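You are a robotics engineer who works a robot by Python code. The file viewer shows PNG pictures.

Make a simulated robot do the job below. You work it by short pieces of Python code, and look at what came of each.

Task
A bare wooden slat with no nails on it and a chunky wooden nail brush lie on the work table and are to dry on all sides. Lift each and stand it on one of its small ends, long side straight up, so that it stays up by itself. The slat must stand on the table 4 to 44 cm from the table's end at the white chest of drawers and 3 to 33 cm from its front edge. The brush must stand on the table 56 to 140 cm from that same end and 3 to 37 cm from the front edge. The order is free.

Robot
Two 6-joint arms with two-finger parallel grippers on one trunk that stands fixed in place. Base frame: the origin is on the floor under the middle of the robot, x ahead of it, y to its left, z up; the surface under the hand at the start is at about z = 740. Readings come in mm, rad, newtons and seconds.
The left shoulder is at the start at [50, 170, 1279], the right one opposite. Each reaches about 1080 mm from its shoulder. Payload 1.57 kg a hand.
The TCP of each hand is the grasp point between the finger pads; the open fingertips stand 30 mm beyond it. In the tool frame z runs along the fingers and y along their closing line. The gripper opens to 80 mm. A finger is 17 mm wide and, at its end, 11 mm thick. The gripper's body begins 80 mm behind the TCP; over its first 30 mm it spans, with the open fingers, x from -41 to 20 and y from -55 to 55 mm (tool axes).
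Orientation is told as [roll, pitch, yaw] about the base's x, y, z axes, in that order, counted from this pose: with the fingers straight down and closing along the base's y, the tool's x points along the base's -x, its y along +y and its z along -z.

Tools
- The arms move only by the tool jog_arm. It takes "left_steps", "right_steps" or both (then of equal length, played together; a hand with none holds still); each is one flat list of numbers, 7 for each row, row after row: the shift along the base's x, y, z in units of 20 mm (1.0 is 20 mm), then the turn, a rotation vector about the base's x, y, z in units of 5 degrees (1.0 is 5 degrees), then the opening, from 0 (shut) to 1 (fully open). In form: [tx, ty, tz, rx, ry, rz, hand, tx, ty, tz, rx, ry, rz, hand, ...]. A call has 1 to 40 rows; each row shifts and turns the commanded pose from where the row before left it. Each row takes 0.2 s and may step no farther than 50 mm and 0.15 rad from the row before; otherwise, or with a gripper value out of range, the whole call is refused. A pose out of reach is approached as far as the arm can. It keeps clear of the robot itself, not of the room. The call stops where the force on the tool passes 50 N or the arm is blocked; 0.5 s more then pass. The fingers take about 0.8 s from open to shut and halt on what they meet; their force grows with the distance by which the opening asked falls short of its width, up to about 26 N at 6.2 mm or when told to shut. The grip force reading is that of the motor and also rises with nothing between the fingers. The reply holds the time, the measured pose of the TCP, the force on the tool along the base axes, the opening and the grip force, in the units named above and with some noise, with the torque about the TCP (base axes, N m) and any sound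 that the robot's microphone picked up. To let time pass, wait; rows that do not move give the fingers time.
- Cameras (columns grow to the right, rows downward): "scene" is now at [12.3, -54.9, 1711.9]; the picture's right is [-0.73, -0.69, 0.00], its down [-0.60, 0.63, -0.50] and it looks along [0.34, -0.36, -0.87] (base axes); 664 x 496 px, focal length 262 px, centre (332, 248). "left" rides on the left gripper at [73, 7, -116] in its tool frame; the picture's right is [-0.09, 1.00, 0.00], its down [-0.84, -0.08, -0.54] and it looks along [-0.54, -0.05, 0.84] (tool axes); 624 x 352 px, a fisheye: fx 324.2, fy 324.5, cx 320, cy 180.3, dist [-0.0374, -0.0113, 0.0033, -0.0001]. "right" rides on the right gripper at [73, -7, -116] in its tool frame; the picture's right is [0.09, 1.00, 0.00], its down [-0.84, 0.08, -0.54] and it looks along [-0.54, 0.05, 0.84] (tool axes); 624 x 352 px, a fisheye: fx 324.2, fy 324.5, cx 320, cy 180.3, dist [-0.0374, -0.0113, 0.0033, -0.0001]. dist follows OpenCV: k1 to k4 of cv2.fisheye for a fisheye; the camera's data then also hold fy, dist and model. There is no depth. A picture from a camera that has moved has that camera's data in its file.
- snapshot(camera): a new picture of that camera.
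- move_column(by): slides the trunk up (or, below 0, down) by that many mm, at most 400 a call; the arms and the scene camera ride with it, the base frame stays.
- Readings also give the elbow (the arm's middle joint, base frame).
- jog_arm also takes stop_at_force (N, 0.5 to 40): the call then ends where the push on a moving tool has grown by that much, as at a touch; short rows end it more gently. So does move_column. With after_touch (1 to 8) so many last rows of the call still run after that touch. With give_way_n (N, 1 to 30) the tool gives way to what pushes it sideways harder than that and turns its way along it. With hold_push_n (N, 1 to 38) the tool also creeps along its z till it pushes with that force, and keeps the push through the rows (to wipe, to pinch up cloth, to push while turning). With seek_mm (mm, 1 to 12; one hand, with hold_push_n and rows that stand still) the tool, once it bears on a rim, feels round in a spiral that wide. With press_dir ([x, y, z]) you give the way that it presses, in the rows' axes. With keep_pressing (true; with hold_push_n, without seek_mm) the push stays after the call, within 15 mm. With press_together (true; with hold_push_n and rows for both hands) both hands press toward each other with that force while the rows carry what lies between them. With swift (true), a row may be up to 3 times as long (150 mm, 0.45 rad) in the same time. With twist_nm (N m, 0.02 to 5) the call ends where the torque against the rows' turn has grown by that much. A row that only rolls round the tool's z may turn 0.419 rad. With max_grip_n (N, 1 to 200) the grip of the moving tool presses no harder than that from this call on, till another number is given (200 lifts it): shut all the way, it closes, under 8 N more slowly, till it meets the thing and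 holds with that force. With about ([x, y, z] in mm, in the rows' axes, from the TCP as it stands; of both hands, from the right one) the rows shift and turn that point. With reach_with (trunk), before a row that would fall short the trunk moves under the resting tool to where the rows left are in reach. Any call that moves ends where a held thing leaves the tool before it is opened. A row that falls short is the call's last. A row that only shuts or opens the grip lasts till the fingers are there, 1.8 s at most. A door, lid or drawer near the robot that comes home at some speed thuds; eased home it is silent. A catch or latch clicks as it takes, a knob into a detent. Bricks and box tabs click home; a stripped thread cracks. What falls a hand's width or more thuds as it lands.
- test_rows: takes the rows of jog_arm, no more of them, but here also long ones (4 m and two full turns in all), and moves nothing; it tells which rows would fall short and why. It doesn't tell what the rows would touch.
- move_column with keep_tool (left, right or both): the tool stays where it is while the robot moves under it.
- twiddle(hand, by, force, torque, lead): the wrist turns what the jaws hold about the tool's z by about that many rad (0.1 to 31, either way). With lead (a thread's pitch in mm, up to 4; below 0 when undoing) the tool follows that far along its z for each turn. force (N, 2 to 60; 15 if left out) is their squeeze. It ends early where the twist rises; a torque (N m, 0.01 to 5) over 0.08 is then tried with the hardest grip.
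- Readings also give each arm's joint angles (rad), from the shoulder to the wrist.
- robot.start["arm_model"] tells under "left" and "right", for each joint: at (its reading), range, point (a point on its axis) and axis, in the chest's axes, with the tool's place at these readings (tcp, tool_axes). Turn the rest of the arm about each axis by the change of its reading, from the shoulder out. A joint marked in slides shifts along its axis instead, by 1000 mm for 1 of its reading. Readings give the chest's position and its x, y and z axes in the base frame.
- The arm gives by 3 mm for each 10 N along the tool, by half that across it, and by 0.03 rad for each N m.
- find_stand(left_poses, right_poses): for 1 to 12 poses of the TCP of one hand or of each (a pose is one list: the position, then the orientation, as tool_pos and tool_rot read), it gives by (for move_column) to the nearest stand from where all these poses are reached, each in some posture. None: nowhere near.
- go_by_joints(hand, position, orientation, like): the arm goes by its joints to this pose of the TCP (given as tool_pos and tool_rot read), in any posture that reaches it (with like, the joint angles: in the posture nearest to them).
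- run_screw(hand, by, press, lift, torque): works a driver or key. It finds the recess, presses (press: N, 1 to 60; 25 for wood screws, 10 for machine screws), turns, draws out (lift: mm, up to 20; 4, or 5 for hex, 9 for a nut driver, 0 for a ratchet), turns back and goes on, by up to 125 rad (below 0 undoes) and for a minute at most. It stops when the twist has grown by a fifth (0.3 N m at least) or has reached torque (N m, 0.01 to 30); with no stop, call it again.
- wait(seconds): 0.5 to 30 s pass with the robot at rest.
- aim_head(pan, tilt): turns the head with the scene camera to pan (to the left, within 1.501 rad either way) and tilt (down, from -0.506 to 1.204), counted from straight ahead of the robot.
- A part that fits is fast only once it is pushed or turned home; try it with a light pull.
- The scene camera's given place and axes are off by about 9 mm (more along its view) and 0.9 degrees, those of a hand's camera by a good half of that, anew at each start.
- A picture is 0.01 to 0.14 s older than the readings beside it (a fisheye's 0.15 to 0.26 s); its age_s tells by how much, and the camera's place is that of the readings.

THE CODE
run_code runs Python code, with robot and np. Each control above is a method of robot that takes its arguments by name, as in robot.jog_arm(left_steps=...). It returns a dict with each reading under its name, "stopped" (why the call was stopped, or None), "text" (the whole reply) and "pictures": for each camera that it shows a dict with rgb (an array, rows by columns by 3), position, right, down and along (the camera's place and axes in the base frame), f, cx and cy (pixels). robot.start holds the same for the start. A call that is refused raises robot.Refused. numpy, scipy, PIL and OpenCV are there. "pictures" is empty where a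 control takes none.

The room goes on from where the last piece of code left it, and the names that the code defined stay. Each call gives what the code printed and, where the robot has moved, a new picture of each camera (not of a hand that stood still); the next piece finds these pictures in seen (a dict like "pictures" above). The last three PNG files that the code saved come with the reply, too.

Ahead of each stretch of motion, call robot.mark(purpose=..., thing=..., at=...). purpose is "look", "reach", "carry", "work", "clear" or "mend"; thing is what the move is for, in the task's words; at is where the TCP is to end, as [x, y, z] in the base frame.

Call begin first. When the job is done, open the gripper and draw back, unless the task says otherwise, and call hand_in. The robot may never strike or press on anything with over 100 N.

Request:
begin()

```text
The code runs in /workdir/runs/start0.
time: 0.0
left_tool_pos: [769.6, -139.9, 1056.4]
left_tool_rot: [0.0, 0.001, -0.001]
left_wrist_force: [0.6, 0.5, 0.6]
left_ft_torque: [0.01, -0.03, 0.01]
left_opening: 80.1
left_grip_force: 0.1
left_joint angles: [-0.405, 0.0, 0.18, 0.202, 0.0, -1.571, 0.405]
left_elbow: [676.0, -97.0, 1279.6]
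right_tool_pos: [434.8, -652.2, 1056.7]
right_tool_rot: [-0.001, 0.002, 0.001]
right_wrist_force: [0.4, 0.7, 0.4]
right_ft_torque: [0.03, 0.0, -0.03]
right_opening: 80.3
right_grip_force: 0.1
right_joint angles: [0.899, 0.0, 0.124, 0.091, 0.0, -1.571, -0.899]
right_elbow: [369.6, -572.4, 1277.1]
trunk travel left (down, up): [-784.0, 186.0]
chest position: [2.1, -0.4, 1278.6]
chest axes: [[1.0, 0.0002, -0.0013], [-0.0002, 1.0, 0.0012], [0.0013, -0.0012, 1.0]]
head pan, tilt: [-0.812, 1.051]
at 0 s; pictures: scene, right, left
```

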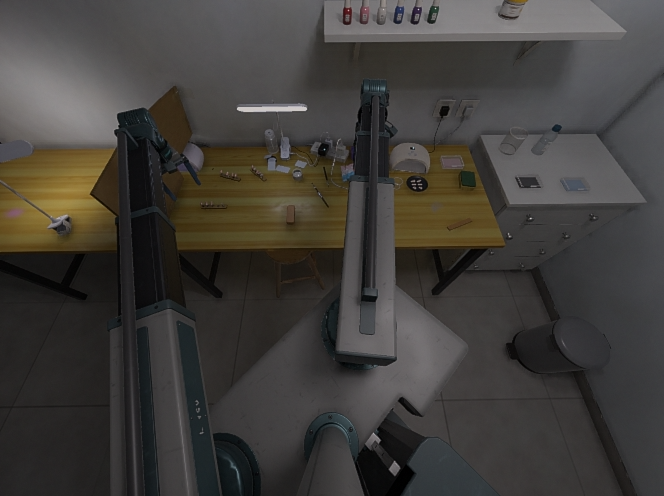

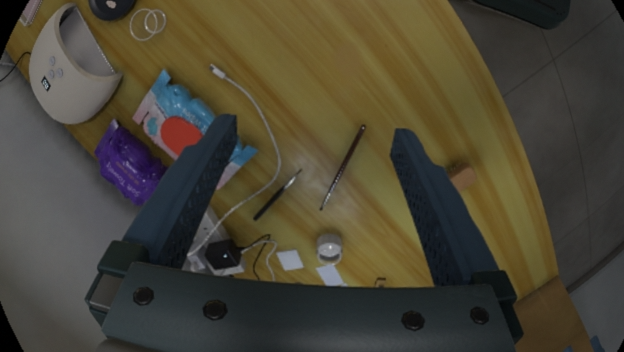

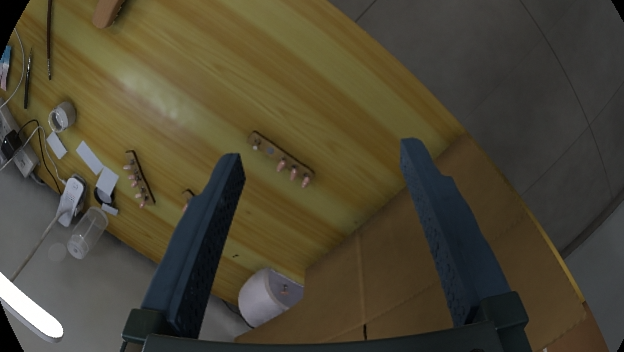

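```python
import numpy as np, cv2
from PIL import Image
S=robot.start
print(S.keys())
for k,v in S['pictures'].items():
    print(k,{a:(b if a!='rgb' else b.shape) for a,b in v.items()})
print(S['arm_model'])
def crop(p,box,s,name,gain=1.0):
    im=p['rgb'][box[1]:box[3],box[0]:box[2]]
    im=cv2.resize(im,None,fx=s,fy=s,interpolation=cv2.INTER_CUBIC)
    im=np.clip(im.astype(float)*gain,0,255).astype(np.uint8)
    Image.fromarray(im).save(name)
sc=S['pictures']['scene']
crop(sc,(380,120,540,270),6,'a.png',1.6)
crop(sc,(180,120,380,270),6,'b.png',1.6)
crop(sc,(0,0,664,496),2,'c.png',1.6)
```

```text
dict_keys(['stopped', 'text', 'time', 'left_tool_pos', 'left_tool_rot', 'left_wrist_force', 'left_ft_torque', 'left_opening', 'left_grip_force', 'left_joint angles', 'left_elbow', 'right_tool_pos', 'right_tool_rot', 'right_wrist_force', 'right_ft_torque', 'right_opening', 'right_grip_force', 'right_joint angles', 'right_elbow', 'trunk travel left (down, up)', 'chest position', 'chest axes', 'head pan, tilt', 'pictures', 'arm_model'])
scene {'position': array([  12.3,  -54.9, 1711.9]), 'right': array([-7.255e-01, -6.882e-01,  1.000e-04]), 'down': array([-0.5976,  0.6299, -0.496 ]), 'along': array([ 0.3413, -0.3599, -0.8683]), 'f': 261.8, 'cx': 332.0, 'cy': 248.0, 'age_s': 0.086, 'rgb': (496, 664, 3)}
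right {'position': array([ 361. , -659.1, 1175. ]), 'right': array([-9.390e-02,  9.955e-01,  8.000e-04]), 'down': array([0.8368, 0.0785, 0.5418]), 'along': array([ 0.5394,  0.0516, -0.8405]), 'f': 324.2, 'cx': 320.0, 'cy': 180.3, 'fy': 324.5, 'dist': array([-0.0374, -0.0113,  0.0033, -0.0001]), 'model': 'fisheye', 'age_s': 0.17, 'rgb': (352, 624, 3)}
left {'position': array([ 696.1, -130.7, 1172.7]), 'right': array([9.100e-02, 9.959e-01, 8.000e-04]), 'down': array([ 0.8376, -0.077 ,  0.5408]), 'along': array([ 0.5387, -0.0486, -0.8411]), 'f': 324.2, 'cx': 320.0, 'cy': 180.3, 'fy': 324.5, 'dist': array([-0.0374, -0.0113,  0.0033, -0.0001]), 'model': 'fisheye', 'age_s': 0.224, 'rgb': (352, 624, 3)}
{'left': {'at': [-0.40474, 0.0, 0.17925, 0.20228, 0.0, -1.57062, 0.40492], 'range': [[-1.8675, 1.8675], [0.0, 0.0], [0.0, 0.24435], [0.0, 0.24435], [-2.86234, 2.86234], [-2.00713, 2.00713], [-3.00197, 3.00197]], 'point': [[48.5, 171.4, -109.4], [48.4, 171.5, 0.6], [470.5, -9.3, 1.3], [674.7, -96.8, 1.7], [674.7, -96.8, 1.7], [766.7, -136.2, 1.9], [766.7, -136.3, -63.1]], 'axis': [[-0.0013, 0.0012, 1.0], [0.0, 0.0, 0.0], [0.9192, -0.3939, 0.0016], [0.9192, -0.3939, 0.0016], [-0.9192, 0.3939, -0.0016], [-0.3939, -0.9192, 0.0007], [-0.0015, 0.0014, 1.0]], 'slides': [False, False, True, True, False, False, False], 'tcp': [767.0, -136.5, -218.1], 'tool_axes': [[-1.0, -0.0002, -0.0015], [-0.0002, 1.0, -0.0014], [0.0015, -0.0014, -1.0]]}, 'right': {'at': [0.89797, 0.00017, 0.12322, 0.09146, -0.00052, -1.5701, -0.89815], 'range': [[-1.8675, 1.8675], [0.0, 0.0], [0.0, 0.24435], [0.0, 0.24435], [-2.86234, 2.86234], [-2.00713, 2.00713], [-3.00197, 3.00197]], 'point': [[48.5, -168.6, -109.0], [48.4, -168.5, 1.0], [299.6, -483.8, 1.7], [369.0, -570.9, 1.9], [369.0, -570.9, 1.9], [431.4, -649.1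, 2.1], [431.4, -649.3, -62.9]], 'axis': [[0.0013, -0.0012, -1.0], [0.0, 0.0, 0.0], [0.6231, -0.7821, 0.0017], [0.6231, -0.7821, 0.0017], [0.6231, -0.7821, 0.0017], [-0.7821, -0.6231, 0.0003], [0.0013, -0.0021, -1.0]], 'slides': [False, False, True, True, False, False, False], 'tcp': [431.6, -649.6, -217.9], 'tool_axes': [[-1.0, 0.0, -0.0013], [0.0, 1.0, -0.0021], [0.0013, -0.0021, -1.0]]}}
at 0 s; pictures: a.png, b.png, c.png
```

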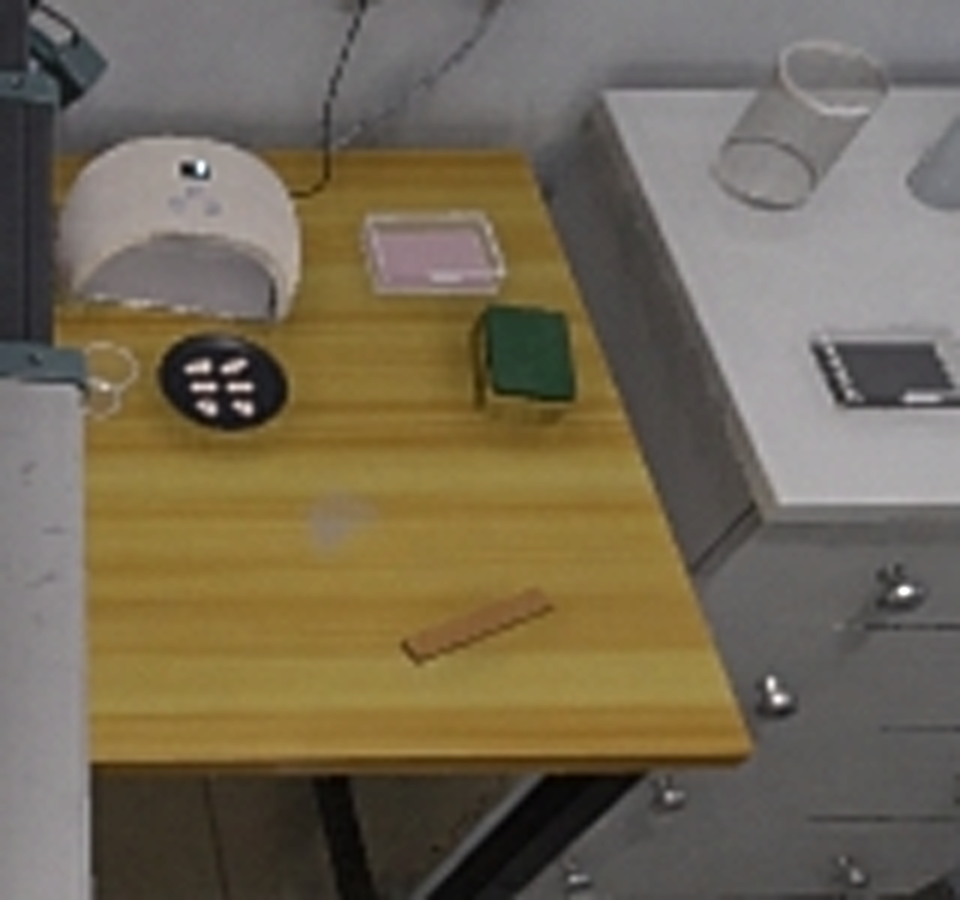

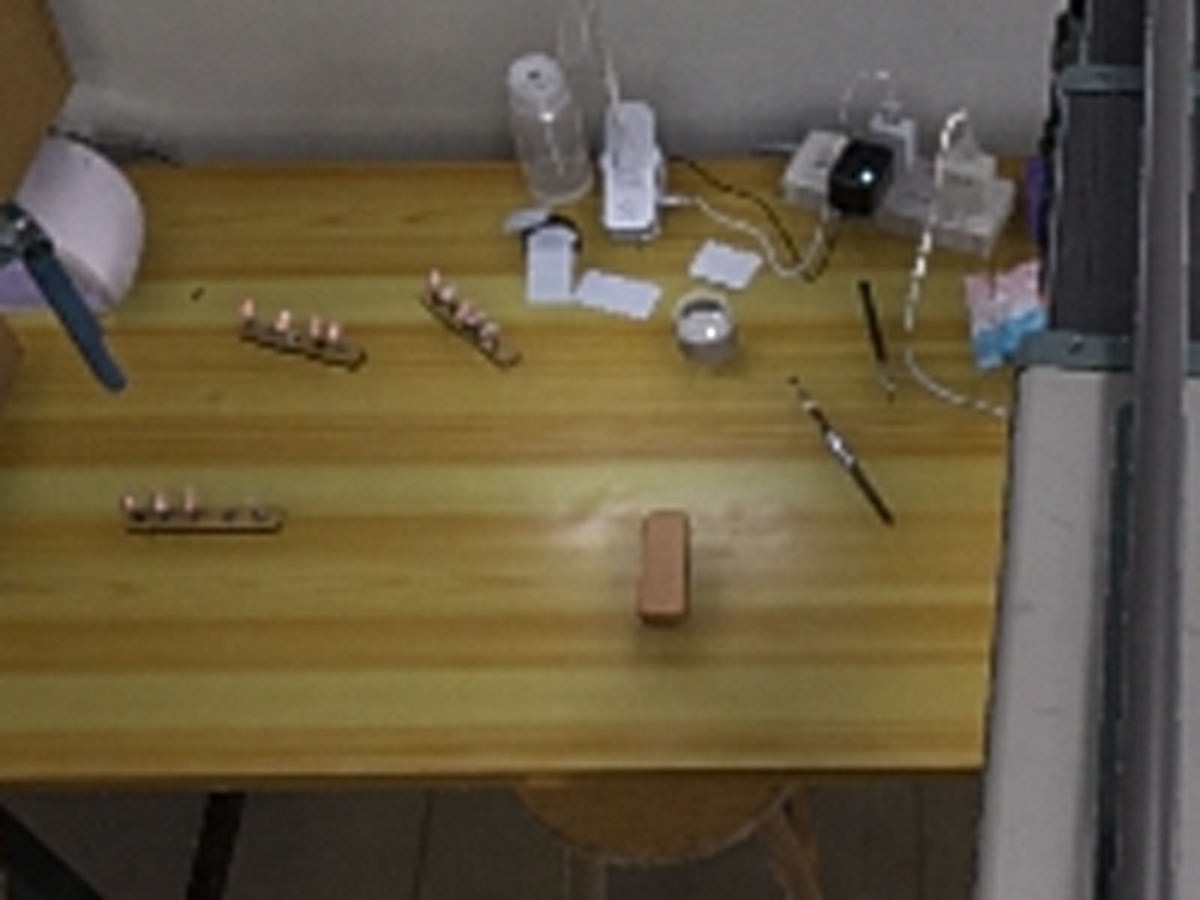

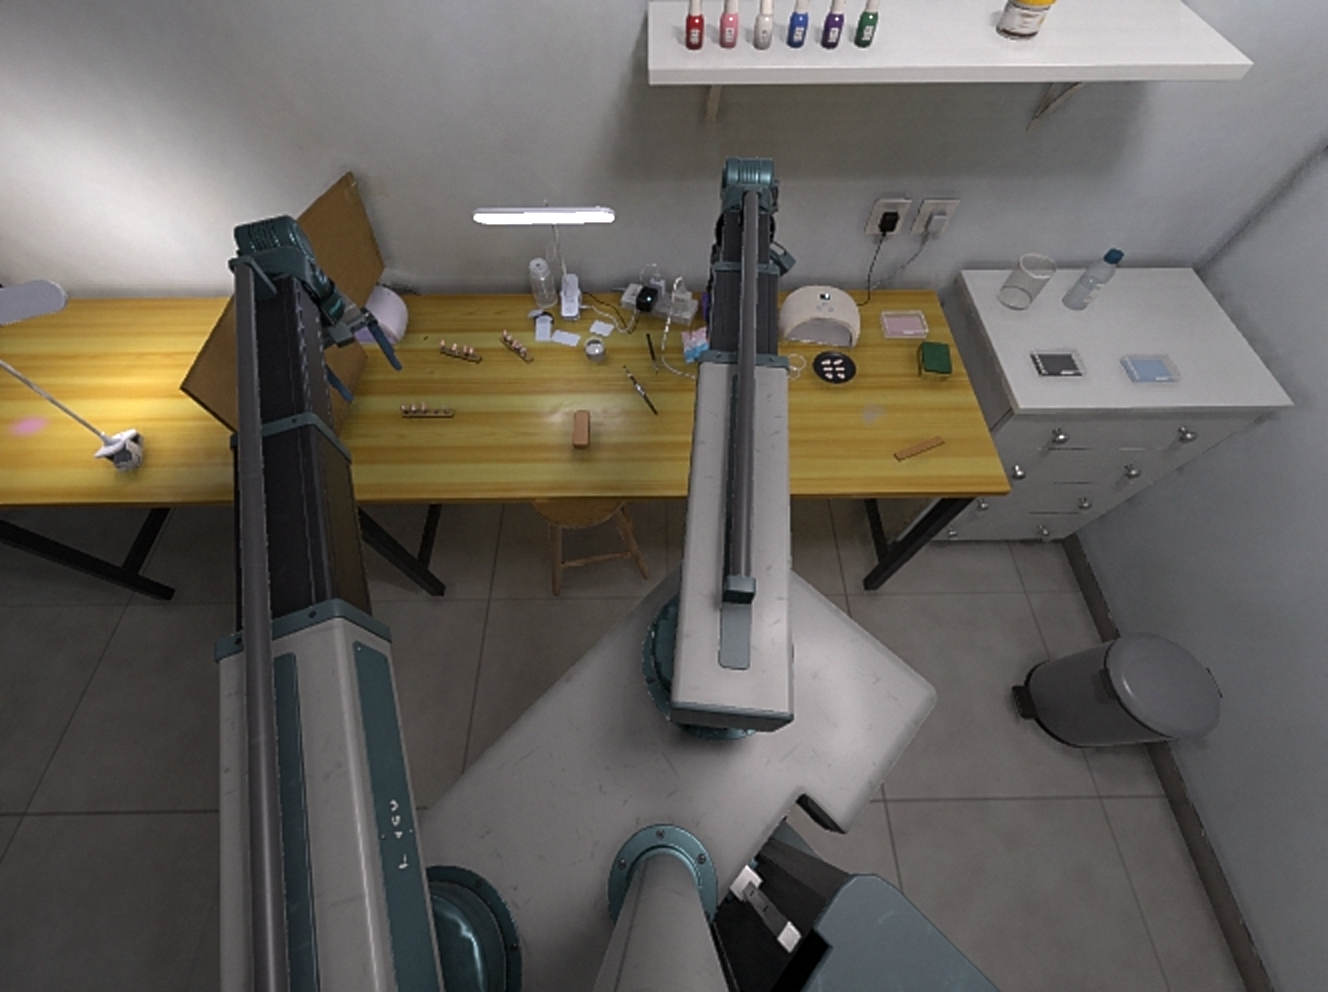

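```python
def ray(p,u,v):
    if p.get('model')=='fisheye':
        K=np.array([[p['f'],0,p['cx']],[0,p['fy'],p['cy']],[0,0,1]])
        x,y=cv2.fisheye.undistortPoints(np.array([[[u,v]]],float),K,np.array(p['dist'],float))[0,0]
    else:
        x=(u-p['cx'])/p['f'];y=(v-p['cy'])/p['f']
    d=p['along']+x*p['right']+y*p['down']
    return d/np.linalg.norm(d)
def hit(p,u,v,z=740):
    d=ray(p,u,v);o=p['position']
    return o+d*(z-o[2])/d[2]
def proj(p,P):
    d=np.array(P,float)-p['position']
    c=np.array([d@p['right'],d@p['down'],d@p['along']])
    if p.get('model')=='fisheye':
        r=np.hypot(c[0],c[1]);th=np.arctan2(r,c[2]);k=p['dist']
        td=th*(1+k[0]*th**2+k[1]*th**4+k[2]*th**6+k[3]*th**8)
        return np.array([p['cx']+p['f']*td*c[0]/r,p['cy']+p['fy']*td*c[1]/r])
    return np.array([p['cx']+p['f']*c[0]/c[2],p['cy']+p['f']*c[1]/c[2]])
np.set_printoptions(precision=3,suppress=True,linewidth=150)
A=lambda u,v:(380+u/6-0.5+1/12,120+v/6-0.5+1/12)
B=lambda u,v:(180+u/6-0.5+1/12,120+v/6-0.5+1/12)
for n,q in dict(fr=A(751,750),br=A(527,152),fl=B(0,780),fm=B(980,768),s1=A(405,640),s2=A(420,660),s3=A(553,605),s4=A(537,588),green=A(530,400)).items():
    print(n,hit(sc,*q))
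for n,q in dict(b1=B(644,511),b2=B(688,511),b3=B(686,613),b4=B(638,613)).items():
    print(n,hit(sc,*q,z=770))
for h in ['left','right']:
  for st in ([0,0,-5,0,0,0,1],[0,0,-1,0,0,0,1],[0,0,-14,0,0,0,1]):
    print(h,st,robot.test_rows(**{h+'_steps':st})['text'])
crop(S['pictures']['left'],(0,0,312,176),4,'a.png',1.6)
crop(S['pictures']['right'],(312,80,624,256),4,'b.png',1.6)
```

```text
fr [-133.893 -982.22   740.   ]
br [  303.08  -1446.996   740.   ]
fl [860.063  -5.186 740.   ]
fm [ 361.844 -491.383  740.   ]
s1 [  96.944 -894.837  740.   ]
s2 [  79.349 -886.784  740.   ]
s3 [   32.534 -1000.171   740.   ]
s4 [   49.283 -1006.198   740.   ]
green [  148.917 -1174.931   740.   ]
b1 [ 688.993 -468.67   770.   ]
b2 [ 664.654 -491.761  770.   ]
b3 [ 595.398 -426.499  770.   ]
b4 [ 620.905 -402.3    770.   ]
left [0, 0, -5, 0, 0, 0, 1] left hand would fall short: row 1 (row 1: the arm can't take that pose from this posture; short by 99.0 mm and 0.0 rad; the last pose is in reach with the trunk moved by -100.0 mm; with reach_with the robot looks for a place from which the rows are in reach)
left [0, 0, -1, 0, 0, 0, 1] left hand would fall short: row 1 (row 1: the arm can't take that pose from this posture; short by 20.0 mm and 0.0 rad; no clear posture reaches the last pose from here; with reach_with the robot looks for a place from which the rows are in reach)
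left [0, 0, -14, 0, 0, 0, 1] left hand would fall short: row 1 (row 1: the arm can't take that pose from this posture; short by 279.0 mm and 0.0 rad; no clear posture reaches the last pose from here; with reach_with the robot looks for a place from which the rows are in reach)
right [0, 0, -5, 0, 0, 0, 1] right hand would fall short: row 1 (row 1: the arm can't take that pose from this posture; short by 99.0 mm and 0.0 rad; the last pose is in reach with the trunk moved by -100.0 mm; with reach_with the robot looks for a place from which the rows are in reach)
right [0, 0, -1, 0, 0, 0, 1] right hand would fall short: row 1 (row 1: the arm can't take that pose from this posture; short by 20.0 mm and 0.0 rad; no clear posture reaches the last pose from here; with reach_with the robot looks for a place from which the rows are in reach)
right [0, 0, -14, 0, 0, 0, 1] right hand would fall short: row 1 (row 1: the arm can't take that pose from this posture; short by 279.0 mm and 0.0 rad; no clear posture reaches the last pose from here; with reach_with the robot looks for a place from which the rows are in reach)
at 0 s; pictures: scene, a.png, b.png
```

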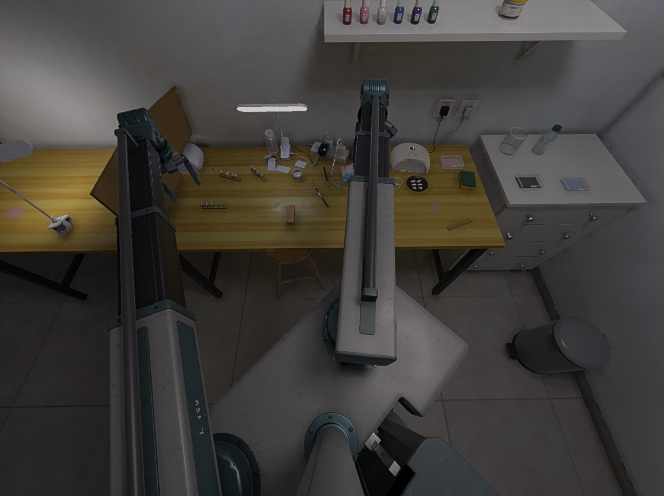

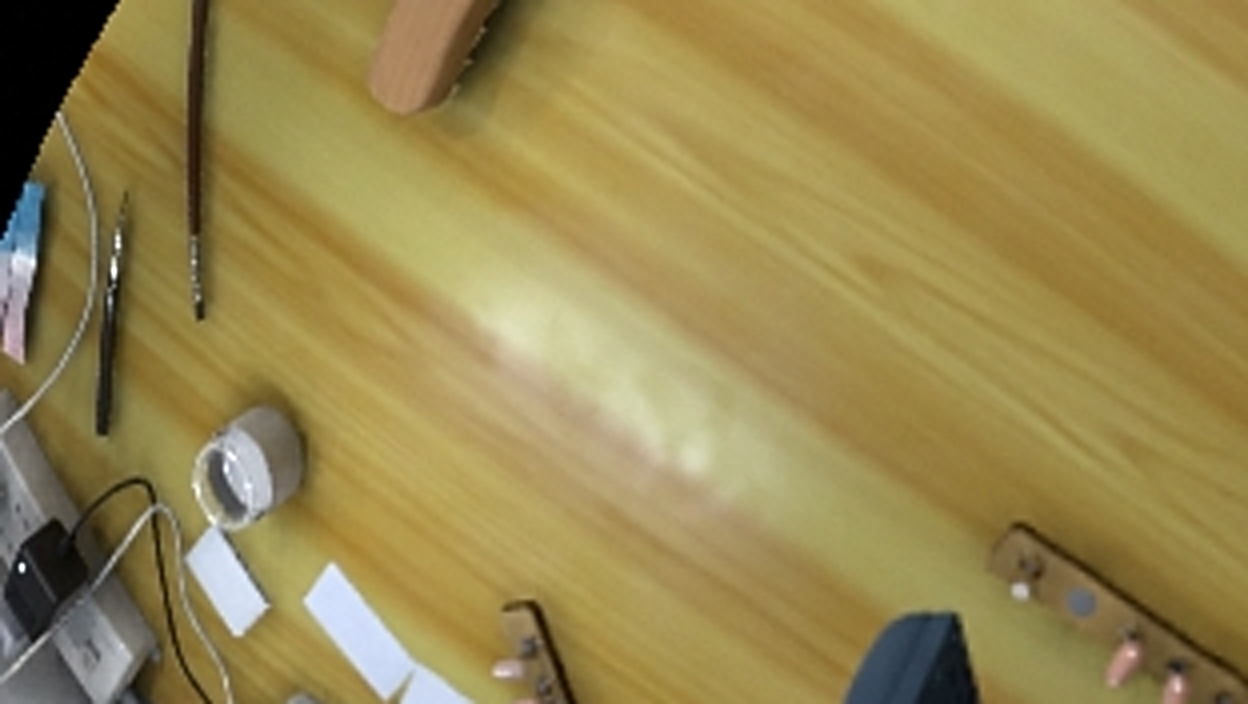

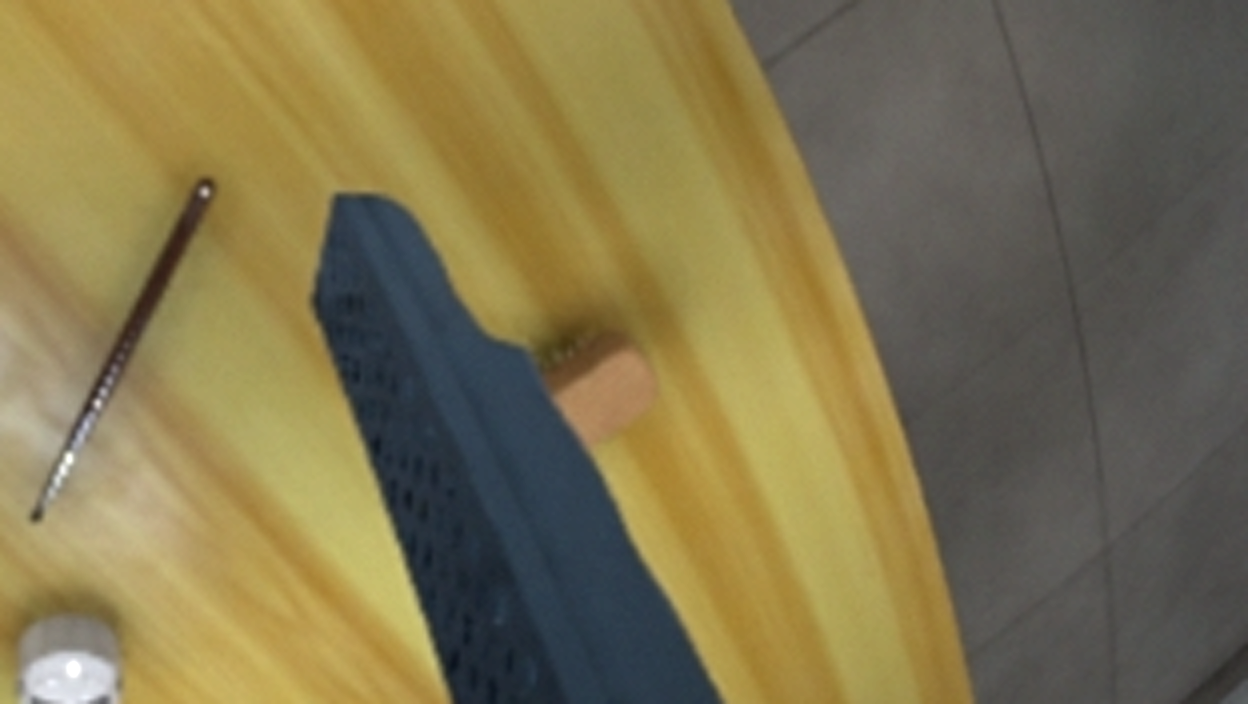

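```python
from scipy.spatial.transform import Rotation as Rot, Slerp
from scipy.optimize import least_squares
def tri(obs):
    Am=np.zeros((3,3));b=np.zeros(3)
    for p,(u,v) in obs:
        d=ray(p,u,v);M=np.eye(3)-np.outer(d,d);Am+=M;b+=M@p['position']
    P=np.linalg.solve(Am,b)
    return P,[np.round(proj(p,P)-np.array(q),1) for p,q in obs]
L0=S['pictures']['left'];R0p=S['pictures']['right']
C=np.array([-133.9,-982.2]);eu=np.array([0.713,0.701]);eu/=np.linalg.norm(eu);ev=np.array([eu[1],-eu[0]])
tab=lambda P:np.array([(np.array(P)[:2]-C)@eu,(np.array(P)[:2]-C)@ev])
for n,o in dict(lamp=[(sc,(238,108)),(L0,(58,336))],card=[(sc,(91,194)),(L0,(585,302))],jar=[(sc,B(705,320)),(L0,(57,120)),(R0p,(329,252))],
   pen=[(sc,B(793,378)),(L0,(49.7,79.3)),(R0p,(320.7,209.6))],pen2=[(sc,B(892,523)),(R0p,(363.5,125))]).items():
    P,r=tri(o);print(n,P,tab(P),r)
print('plate',hit(sc,467,348,1150),hit(sc,397,285,1150))
print('cardboard foot',hit(L0,466,133),hit(L0,305,268),tab(hit(L0,466,133)),tab(hit(L0,305,268)), 'left hand',tab(S['left_tool_pos']))
RB=np.diag([-1.,1,-1])
def Rof(rpy): return Rot.from_euler('xyz',rpy).as_matrix()@RB
def rpyof(R): return Rot.from_matrix(R@RB.T).as_euler('xyz')
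def fk(h,q):
    m=S['arm_model'][h];P=np.array(m['tcp'],float);R=np.array(m['tool_axes'],float).T
    for i in range(6,-1,-1):
        a=np.array(m['axis'][i],float)
        if np.linalg.norm(a)<.5: continue
        a/=np.linalg.norm(a);d=q[i]-m['at'][i]
        if m['slides'][i]: P=P+a*d*1000
        else:
            Q=Rot.from_rotvec(a*d).as_matrix();o=np.array(m['point'][i]);P=o+Q@(P-o);R=Q@R
    return P,R
def toolR(az,t):
    # az: azimuth (deg) of the outward direction, t: tilt of fingers from straight down toward outward (deg); camera outward/up
    a=np.radians(az);t=np.radians(t);o=np.array([np.cos(a),np.sin(a),0]);up=np.array([0,0,1.])
    z=np.sin(t)*o-np.cos(t)*up;x=np.cos(t)*o+np.sin(t)*up
    return np.c_[x,np.cross(z,x),z]
LW=220.0
def ikq(h,P,R,q0):
    def f(x):
        q=[x[0],0,x[1]/2,x[1]/2,x[2],x[3],x[4]];p,r=fk(h,q)
        return np.r_[(p[:2]+[3,-3]-P[:2])/200,Rot.from_matrix(r@R.T).as_rotvec()]
    s=least_squares(f,[q0[0],q0[2]+q0[3],q0[4],q0[5],q0[6]]);x=s.x
    return np.array([x[0],0,x[1]/2,x[1]/2,x[2],x[3],x[4]])
for nm,P,az,ts in [('brush',np.array([650,-455,0.]),-44,range(-20,71,15)),('slat',np.array([57,-965,0.]),-113,range(0,91,15))]:
    q=np.array([.5,0,.1,.1,0,-1.6,-2.7])
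    for t in ts:
        q=ikq('right',P,toolR(az,t),q);print(nm,t,q)
crop(sc,(70,70,250,270),5,'a.png',1.8)
crop(L0,(0,0,624,352),2,'b.png',1.6)
```

```text
lamp [1018.892 -548.657 1047.515] [1125.984  499.049] [array([0.9, 1. ]), array([0.7, 3. ])]
card [ 898.236   61.566 1093.785] [1467.761  -20.68 ] [array([3.6, 4.9]), array([-1.4, 18.9])]
jar [ 782.699 -612.318  773.869] [912.928 378.854] [array([-1. ,  4.2]), array([-3.9,  0.3]), array([-5.3,  6.3])]
pen [ 707.31  -634.174  745.805] [843.846 341.585] [array([-1.3,  4.1]), array([-4.5,  0.6]), array([-5.4,  5.6])]
pen2 [ 529.454 -583.89   781.05 ] [752.274 181.037] [array([1.2, 1. ]), array([0.5, 5.4])]
plate [-126.396 -306.802 1150.   ] [  58.236 -319.417 1150.   ]
cardboard foot [906.165  81.312 740.   ] [1176.753 -204.258  740.   ] [1487.259  -29.202] [1480.003  364.137] left hand [1234.79    32.797]
brush -20 [ 0.475  0.     0.167  0.167  0.105 -1.906 -2.831]
brush -5 [ 0.451  0.     0.14   0.14   0.028 -1.655 -2.824]
brush 10 [ 0.423  0.     0.113  0.113 -0.059 -1.408 -2.792]
brush 25 [ 0.39   0.     0.088  0.088 -0.169 -1.169 -2.73 ]
brush 40 [ 0.357  0.     0.065  0.065 -0.322 -0.942 -2.625]
brush 55 [ 0.325  0.     0.048  0.048 -0.547 -0.739 -2.453]
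brush 70 [ 0.301  0.     0.036  0.036 -0.888 -0.576 -2.17 ]
slat 0 [ 1.564  0.     0.197  0.197 -0.001 -1.572 -2.733]
slat 15 [ 1.533  0.     0.171  0.171 -0.115 -1.336 -2.689]
slat 30 [ 1.501  0.     0.147  0.147 -0.258 -1.11  -2.61 ]
slat 45 [ 1.469  0.     0.127  0.127 -0.45  -0.904 -2.481]
slat 60 [ 1.442  0.     0.112  0.112 -0.72  -0.728 -2.278]
slat 75 [ 1.423  0.     0.102  0.102 -1.096 -0.603 -1.973]
slat 90 [ 1.417  0.     0.099  0.099 -1.57  -0.555 -1.573]
at 0 s; pictures: a.png, b.png
```

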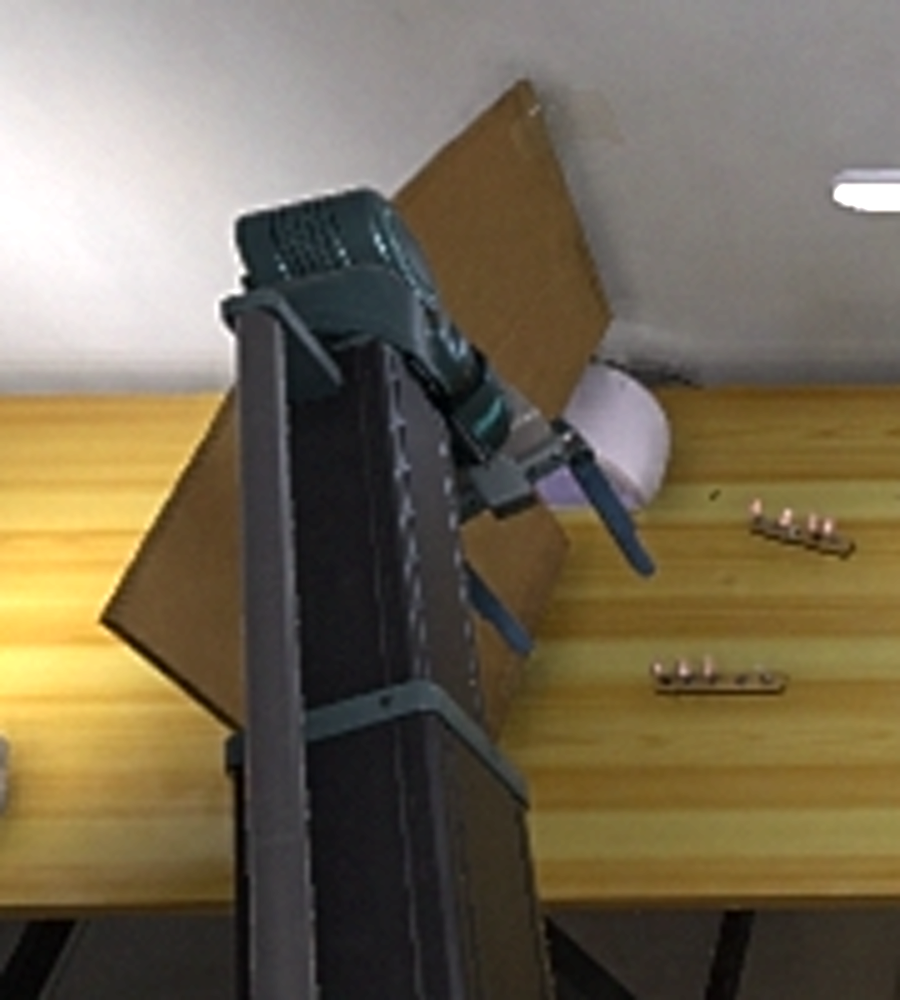

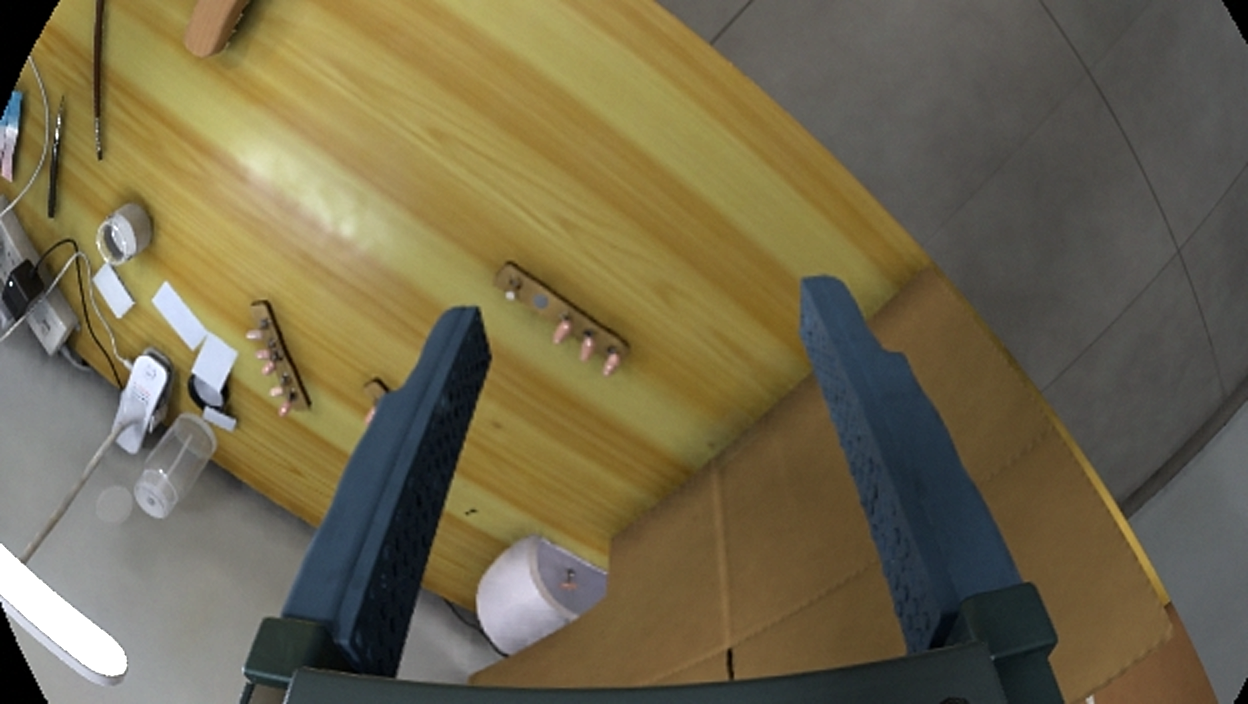

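```python
for z in (765,775):
    print(z,'near',hit(R0p,472.5,168,z),'far',hit(L0,97,25.5,z))
cur=dict(S)
def upd(r,show=True):
    global cur
    cur={**cur,**r}
    if show:
        print('stopped:',r['stopped'],'t',r['time'])
        for k in ['right_tool_pos','right_tool_rot','right_wrist_force','right_ft_torque','right_opening','right_grip_force','right_joint angles','left_tool_pos','chest position']:
            print(' ',k,r.get(k))
    return r
def pose(h='right'): return np.array(cur[h+'_tool_pos'],float),Rof(cur[h+'_tool_rot'])
def ease(n):
    s=np.arange(n+1)/n
    return 0.35*s+0.65*(3*s**2-2*s**3)
def path(P0,R0,xy,R1,n,g0,g1=None):
    g1=g0 if g1 is None else g1
    W0=P0-LW*R0[:,2];W1=np.r_[np.array(xy[:2])-LW*R1[:2,2],W0[2]]
    rv=Rot.from_matrix(R1@R0.T).as_rotvec();s=ease(n);rows=[];Pp=P0
    for i in range(1,n+1):
        R=Rot.from_rotvec(rv*s[i]).as_matrix()@R0;P=W0+(W1-W0)*s[i]+LW*R[:,2]
        rows+=list((P-Pp)/20)+list(np.degrees(rv*(s[i]-s[i-1]))/5)+[g0+(g1-g0)*i/n];Pp=P
    return [float(x) for x in rows],Pp
P,R=pose();rr,Pe=path(P,R,[640,-445],toolR(-44,-20),24,1)
Pl,Rl=pose('left');lr,Ple=path(Pl,Rl,Pl[:2]-190*np.array([.919,-.394]),Rl,24,1)
print(Pe,Ple,tab(Ple),np.abs(np.array(rr).reshape(-1,7)).max(0))
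print(robot.test_rows(left_steps=lr,right_steps=rr)['text'])
```

```text
765 near [ 577.972 -392.826  765.   ] far [ 658.851 -455.292  765.   ]
775 near [ 572.68  -399.321  775.   ] far [ 659.764 -447.331  775.   ]
[ 640.    -445.    1069.967] [ 594.99  -65.04 1056.4 ] [1162.761 -143.   ] [0.587 0.644 0.049 0.263 0.105 1.48  1.   ]
every row is in reach
at 0 s; pictures: scene
```

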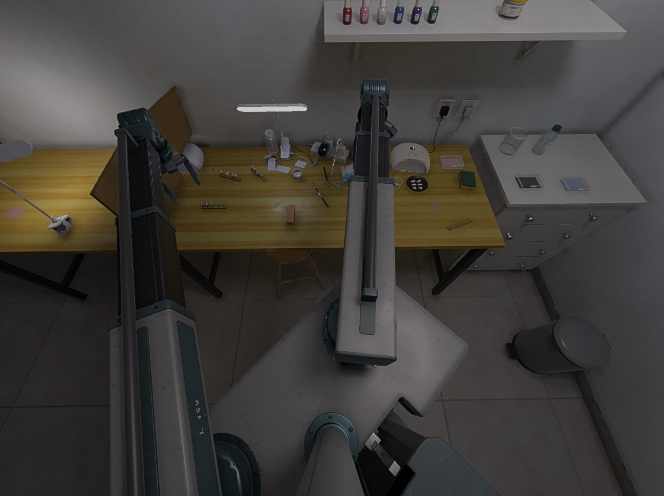

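```python
rr,Pe=path(P,R,[627,-433],toolR(-43,-20),22,1)
lr,Ple=path(Pl,Rl,Pl[:2]-215*np.array([.919,-.394]),Rl,22,1)
robot.mark(purpose='reach',thing='nail brush',at=[627,-433,850])
upd(robot.jog_arm(left_steps=lr,right_steps=rr))
pb0=robot.snapshot(camera='right')['pictures']['right']
if cur['stopped'] is None and tab(cur['left_tool_pos'])[1]<-150:
    upd(robot.move_column(by=850-cur['right_tool_pos'][2]))
pb1=robot.snapshot(camera='right')['pictures']['right']
crop(pb0,(0,0,624,352),2,'a.png',1.4);crop(pb1,(0,0,624,352),2,'b.png',1.4)
print(rpyof(toolR(-43,-20)))
```

```text
stopped: None t 5.5
  right_tool_pos [625.8, -432.9, 1070.9]
  right_tool_rot [-0.001, -0.35, 2.389]
  right_wrist_force [0.3, -0.7, 0.5]
  right_ft_torque [-0.02, 0.04, 0.02]
  right_opening 80.3
  right_grip_force 0.0
  right_joint angles [0.463, 0.0, 0.166, 0.136, 0.106, -1.904, -2.834]
  left_tool_pos [572.7, -53.4, 1058.4]
  chest position [2.2, -0.0, 1278.5]
stopped: None t 8.4
  right_tool_pos [625.9, -432.1, 848.0]
  right_tool_rot [-0.001, -0.35, 2.389]
  right_wrist_force [-1.4, -0.1, 0.1]
  right_ft_torque [-0.03, -0.01, 0.02]
  right_opening 80.3
  right_grip_force 0.1
  right_joint angles [0.461, 0.0, 0.166, 0.136, 0.106, -1.904, -2.833]
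  left_tool_pos [571.3, -52.8, 835.8]
  chest position [1.7, -1.4, 1057.0]
[ 0.    -0.349  2.391]
at 8 s; pictures: scene, right, left, a.png, b.png
```

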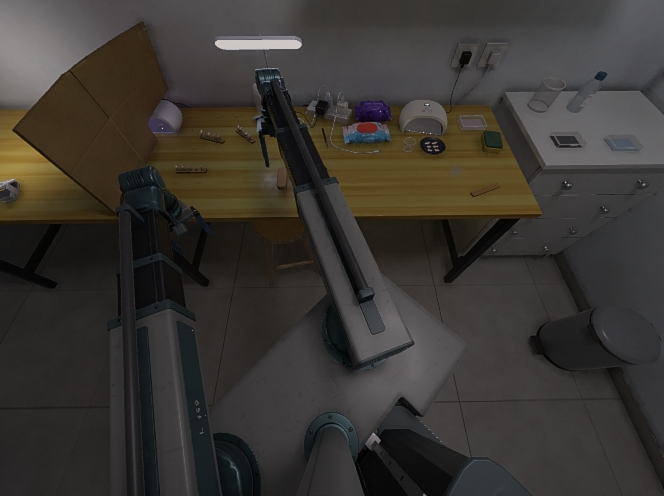

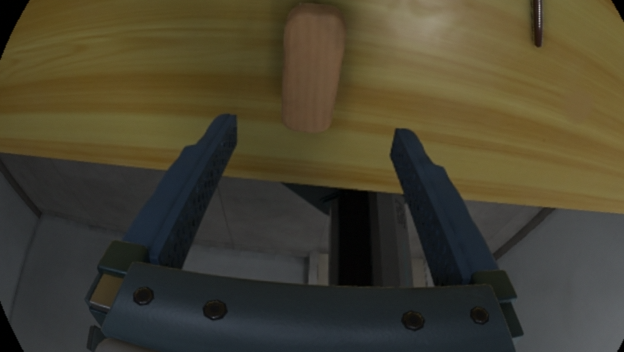

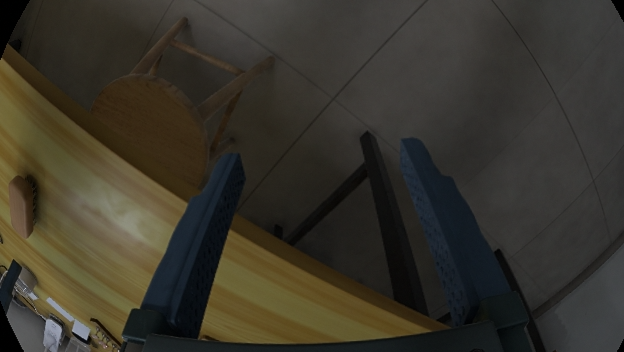

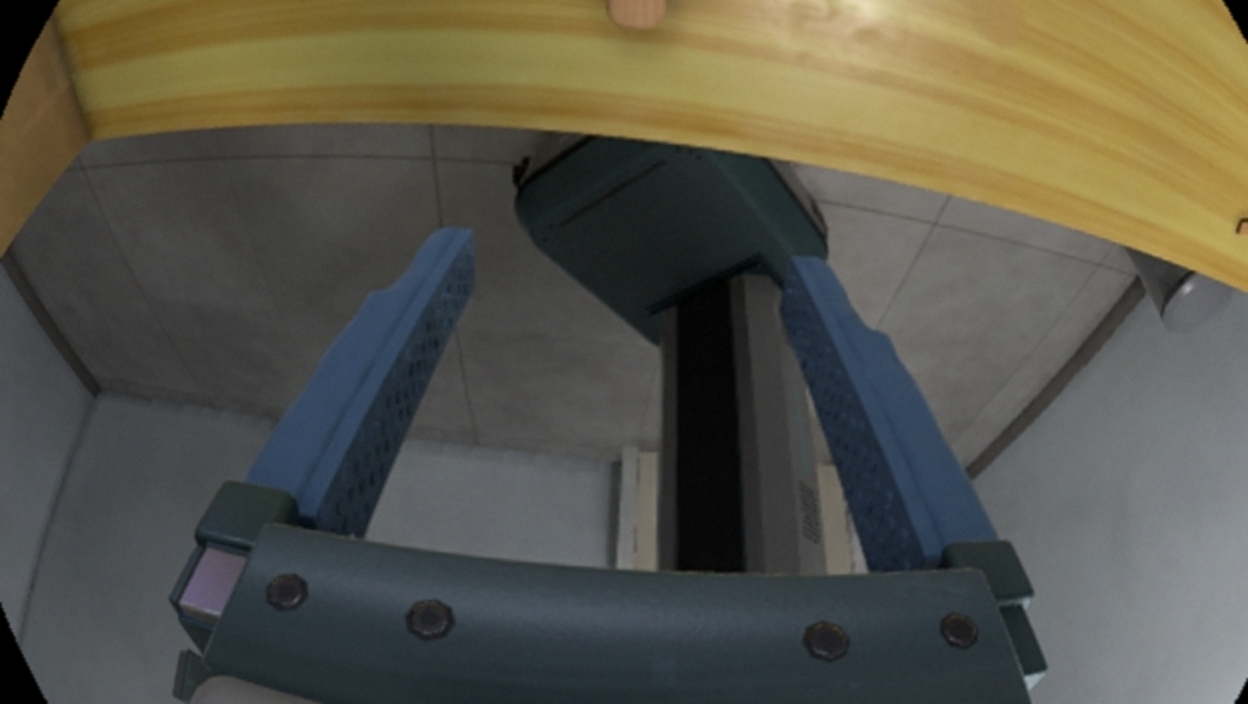

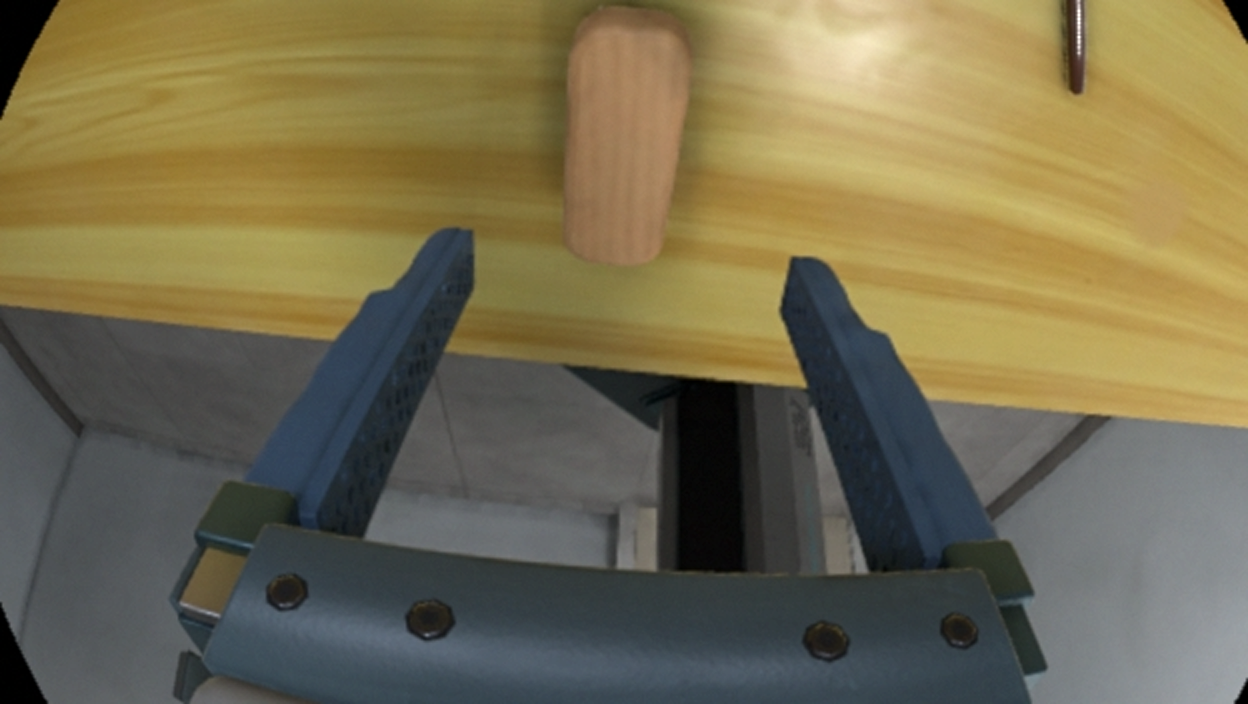

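```python
def avgshot(cam,n=6):
    ps=[];rs=[]
    for i in range(n):
        r=robot.snapshot(camera=cam);ps.append(r['pictures'][cam]);rs.append(r)
    p=dict(ps[0]);p['rgb']=np.mean([q['rgb'] for q in ps],0).astype(np.float32)
    for k in ['position','right','down','along']: p[k]=np.mean([q[k] for q in ps],0)
    return p,rs
pb1,rs=avgshot('right');print(rs[0]['text']);print([r['pictures']['right']['position'] for r in rs])
lb1,_=avgshot('left');sc1,_=avgshot('scene')
P,R=pose()
print('cam in tool',R.T@(pb1['position']-P),R.T@pb1['right'],R.T@pb1['down'],R.T@pb1['along'])
for y in (-40,40):
    for x in (8.5,-8.5): print(x,y,proj(pb1,P+R@np.array([x,y,30])))
def ortho(p,O,ex,ey,w,h,s,gain=1.5):
    xs=(np.arange(int(w*s))+.5)/s-w/2;ys=(np.arange(int(h*s))+.5)/s-h/2
    G=np.array(O)[None,None]+xs[None,:,None]*np.array(ex)+ys[:,None,None]*np.array(ey)
    d=G-p['position'];c=np.stack([d@p['right'],d@p['down'],d@p['along']],-1)
    if p.get('model')=='fisheye':
        r=np.hypot(c[...,0],c[...,1])+1e-9;th=np.arctan2(r,c[...,2]);k=p['dist'];td=th*(1+k[0]*th**2+k[1]*th**4+k[2]*th**6+k[3]*th**8)
        u=p['cx']+p['f']*td*c[...,0]/r;v=p['cy']+p['fy']*td*c[...,1]/r
    else: u=p['cx']+p['f']*c[...,0]/c[...,2];v=p['cy']+p['f']*c[...,1]/c[...,2]
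    im=cv2.remap(p['rgb'].astype(np.float32),u.astype(np.float32),v.astype(np.float32),cv2.INTER_CUBIC)
    return np.clip(im*gain,0,255).astype(np.uint8)
def axes(az):
    a=np.radians(az);o=np.array([np.cos(a),np.sin(a),0]);return o,np.array([o[1],-o[0],0])
o,rt=axes(-43)
ims=[ortho(p,[617,-424,772],rt,-o,80,140,5) for p in (pb1,lb1,pb0,sc1)]
Image.fromarray(np.hstack(ims)).save('a.png')
crop(lb1,(0,160,80,260),9,'b.png',2.0)
crop(sc1,(455,170,525,215),14,'c.png',1.6)
```

```text
taken
[array([ 709. , -500. ,  933.4]), array([ 709. , -500. ,  933.4]), array([ 709. , -500. ,  933.4]), array([ 709. , -500. ,  933.4]), array([ 709. , -500. ,  933.4]), array([ 709. , -500. ,  933.4])]
cam in tool [  71.293   -7.357 -116.929] [0.093 0.996 0.001] [-0.836  0.078 -0.543] [-0.541  0.05   0.84 ]
8.5 -40 [243.205 120.324]
-8.5 -40 [243.71  150.383]
8.5 40 [401.551 133.984]
-8.5 40 [394.973 162.778]
at 8 s; pictures: a.png, b.png, c.png
```

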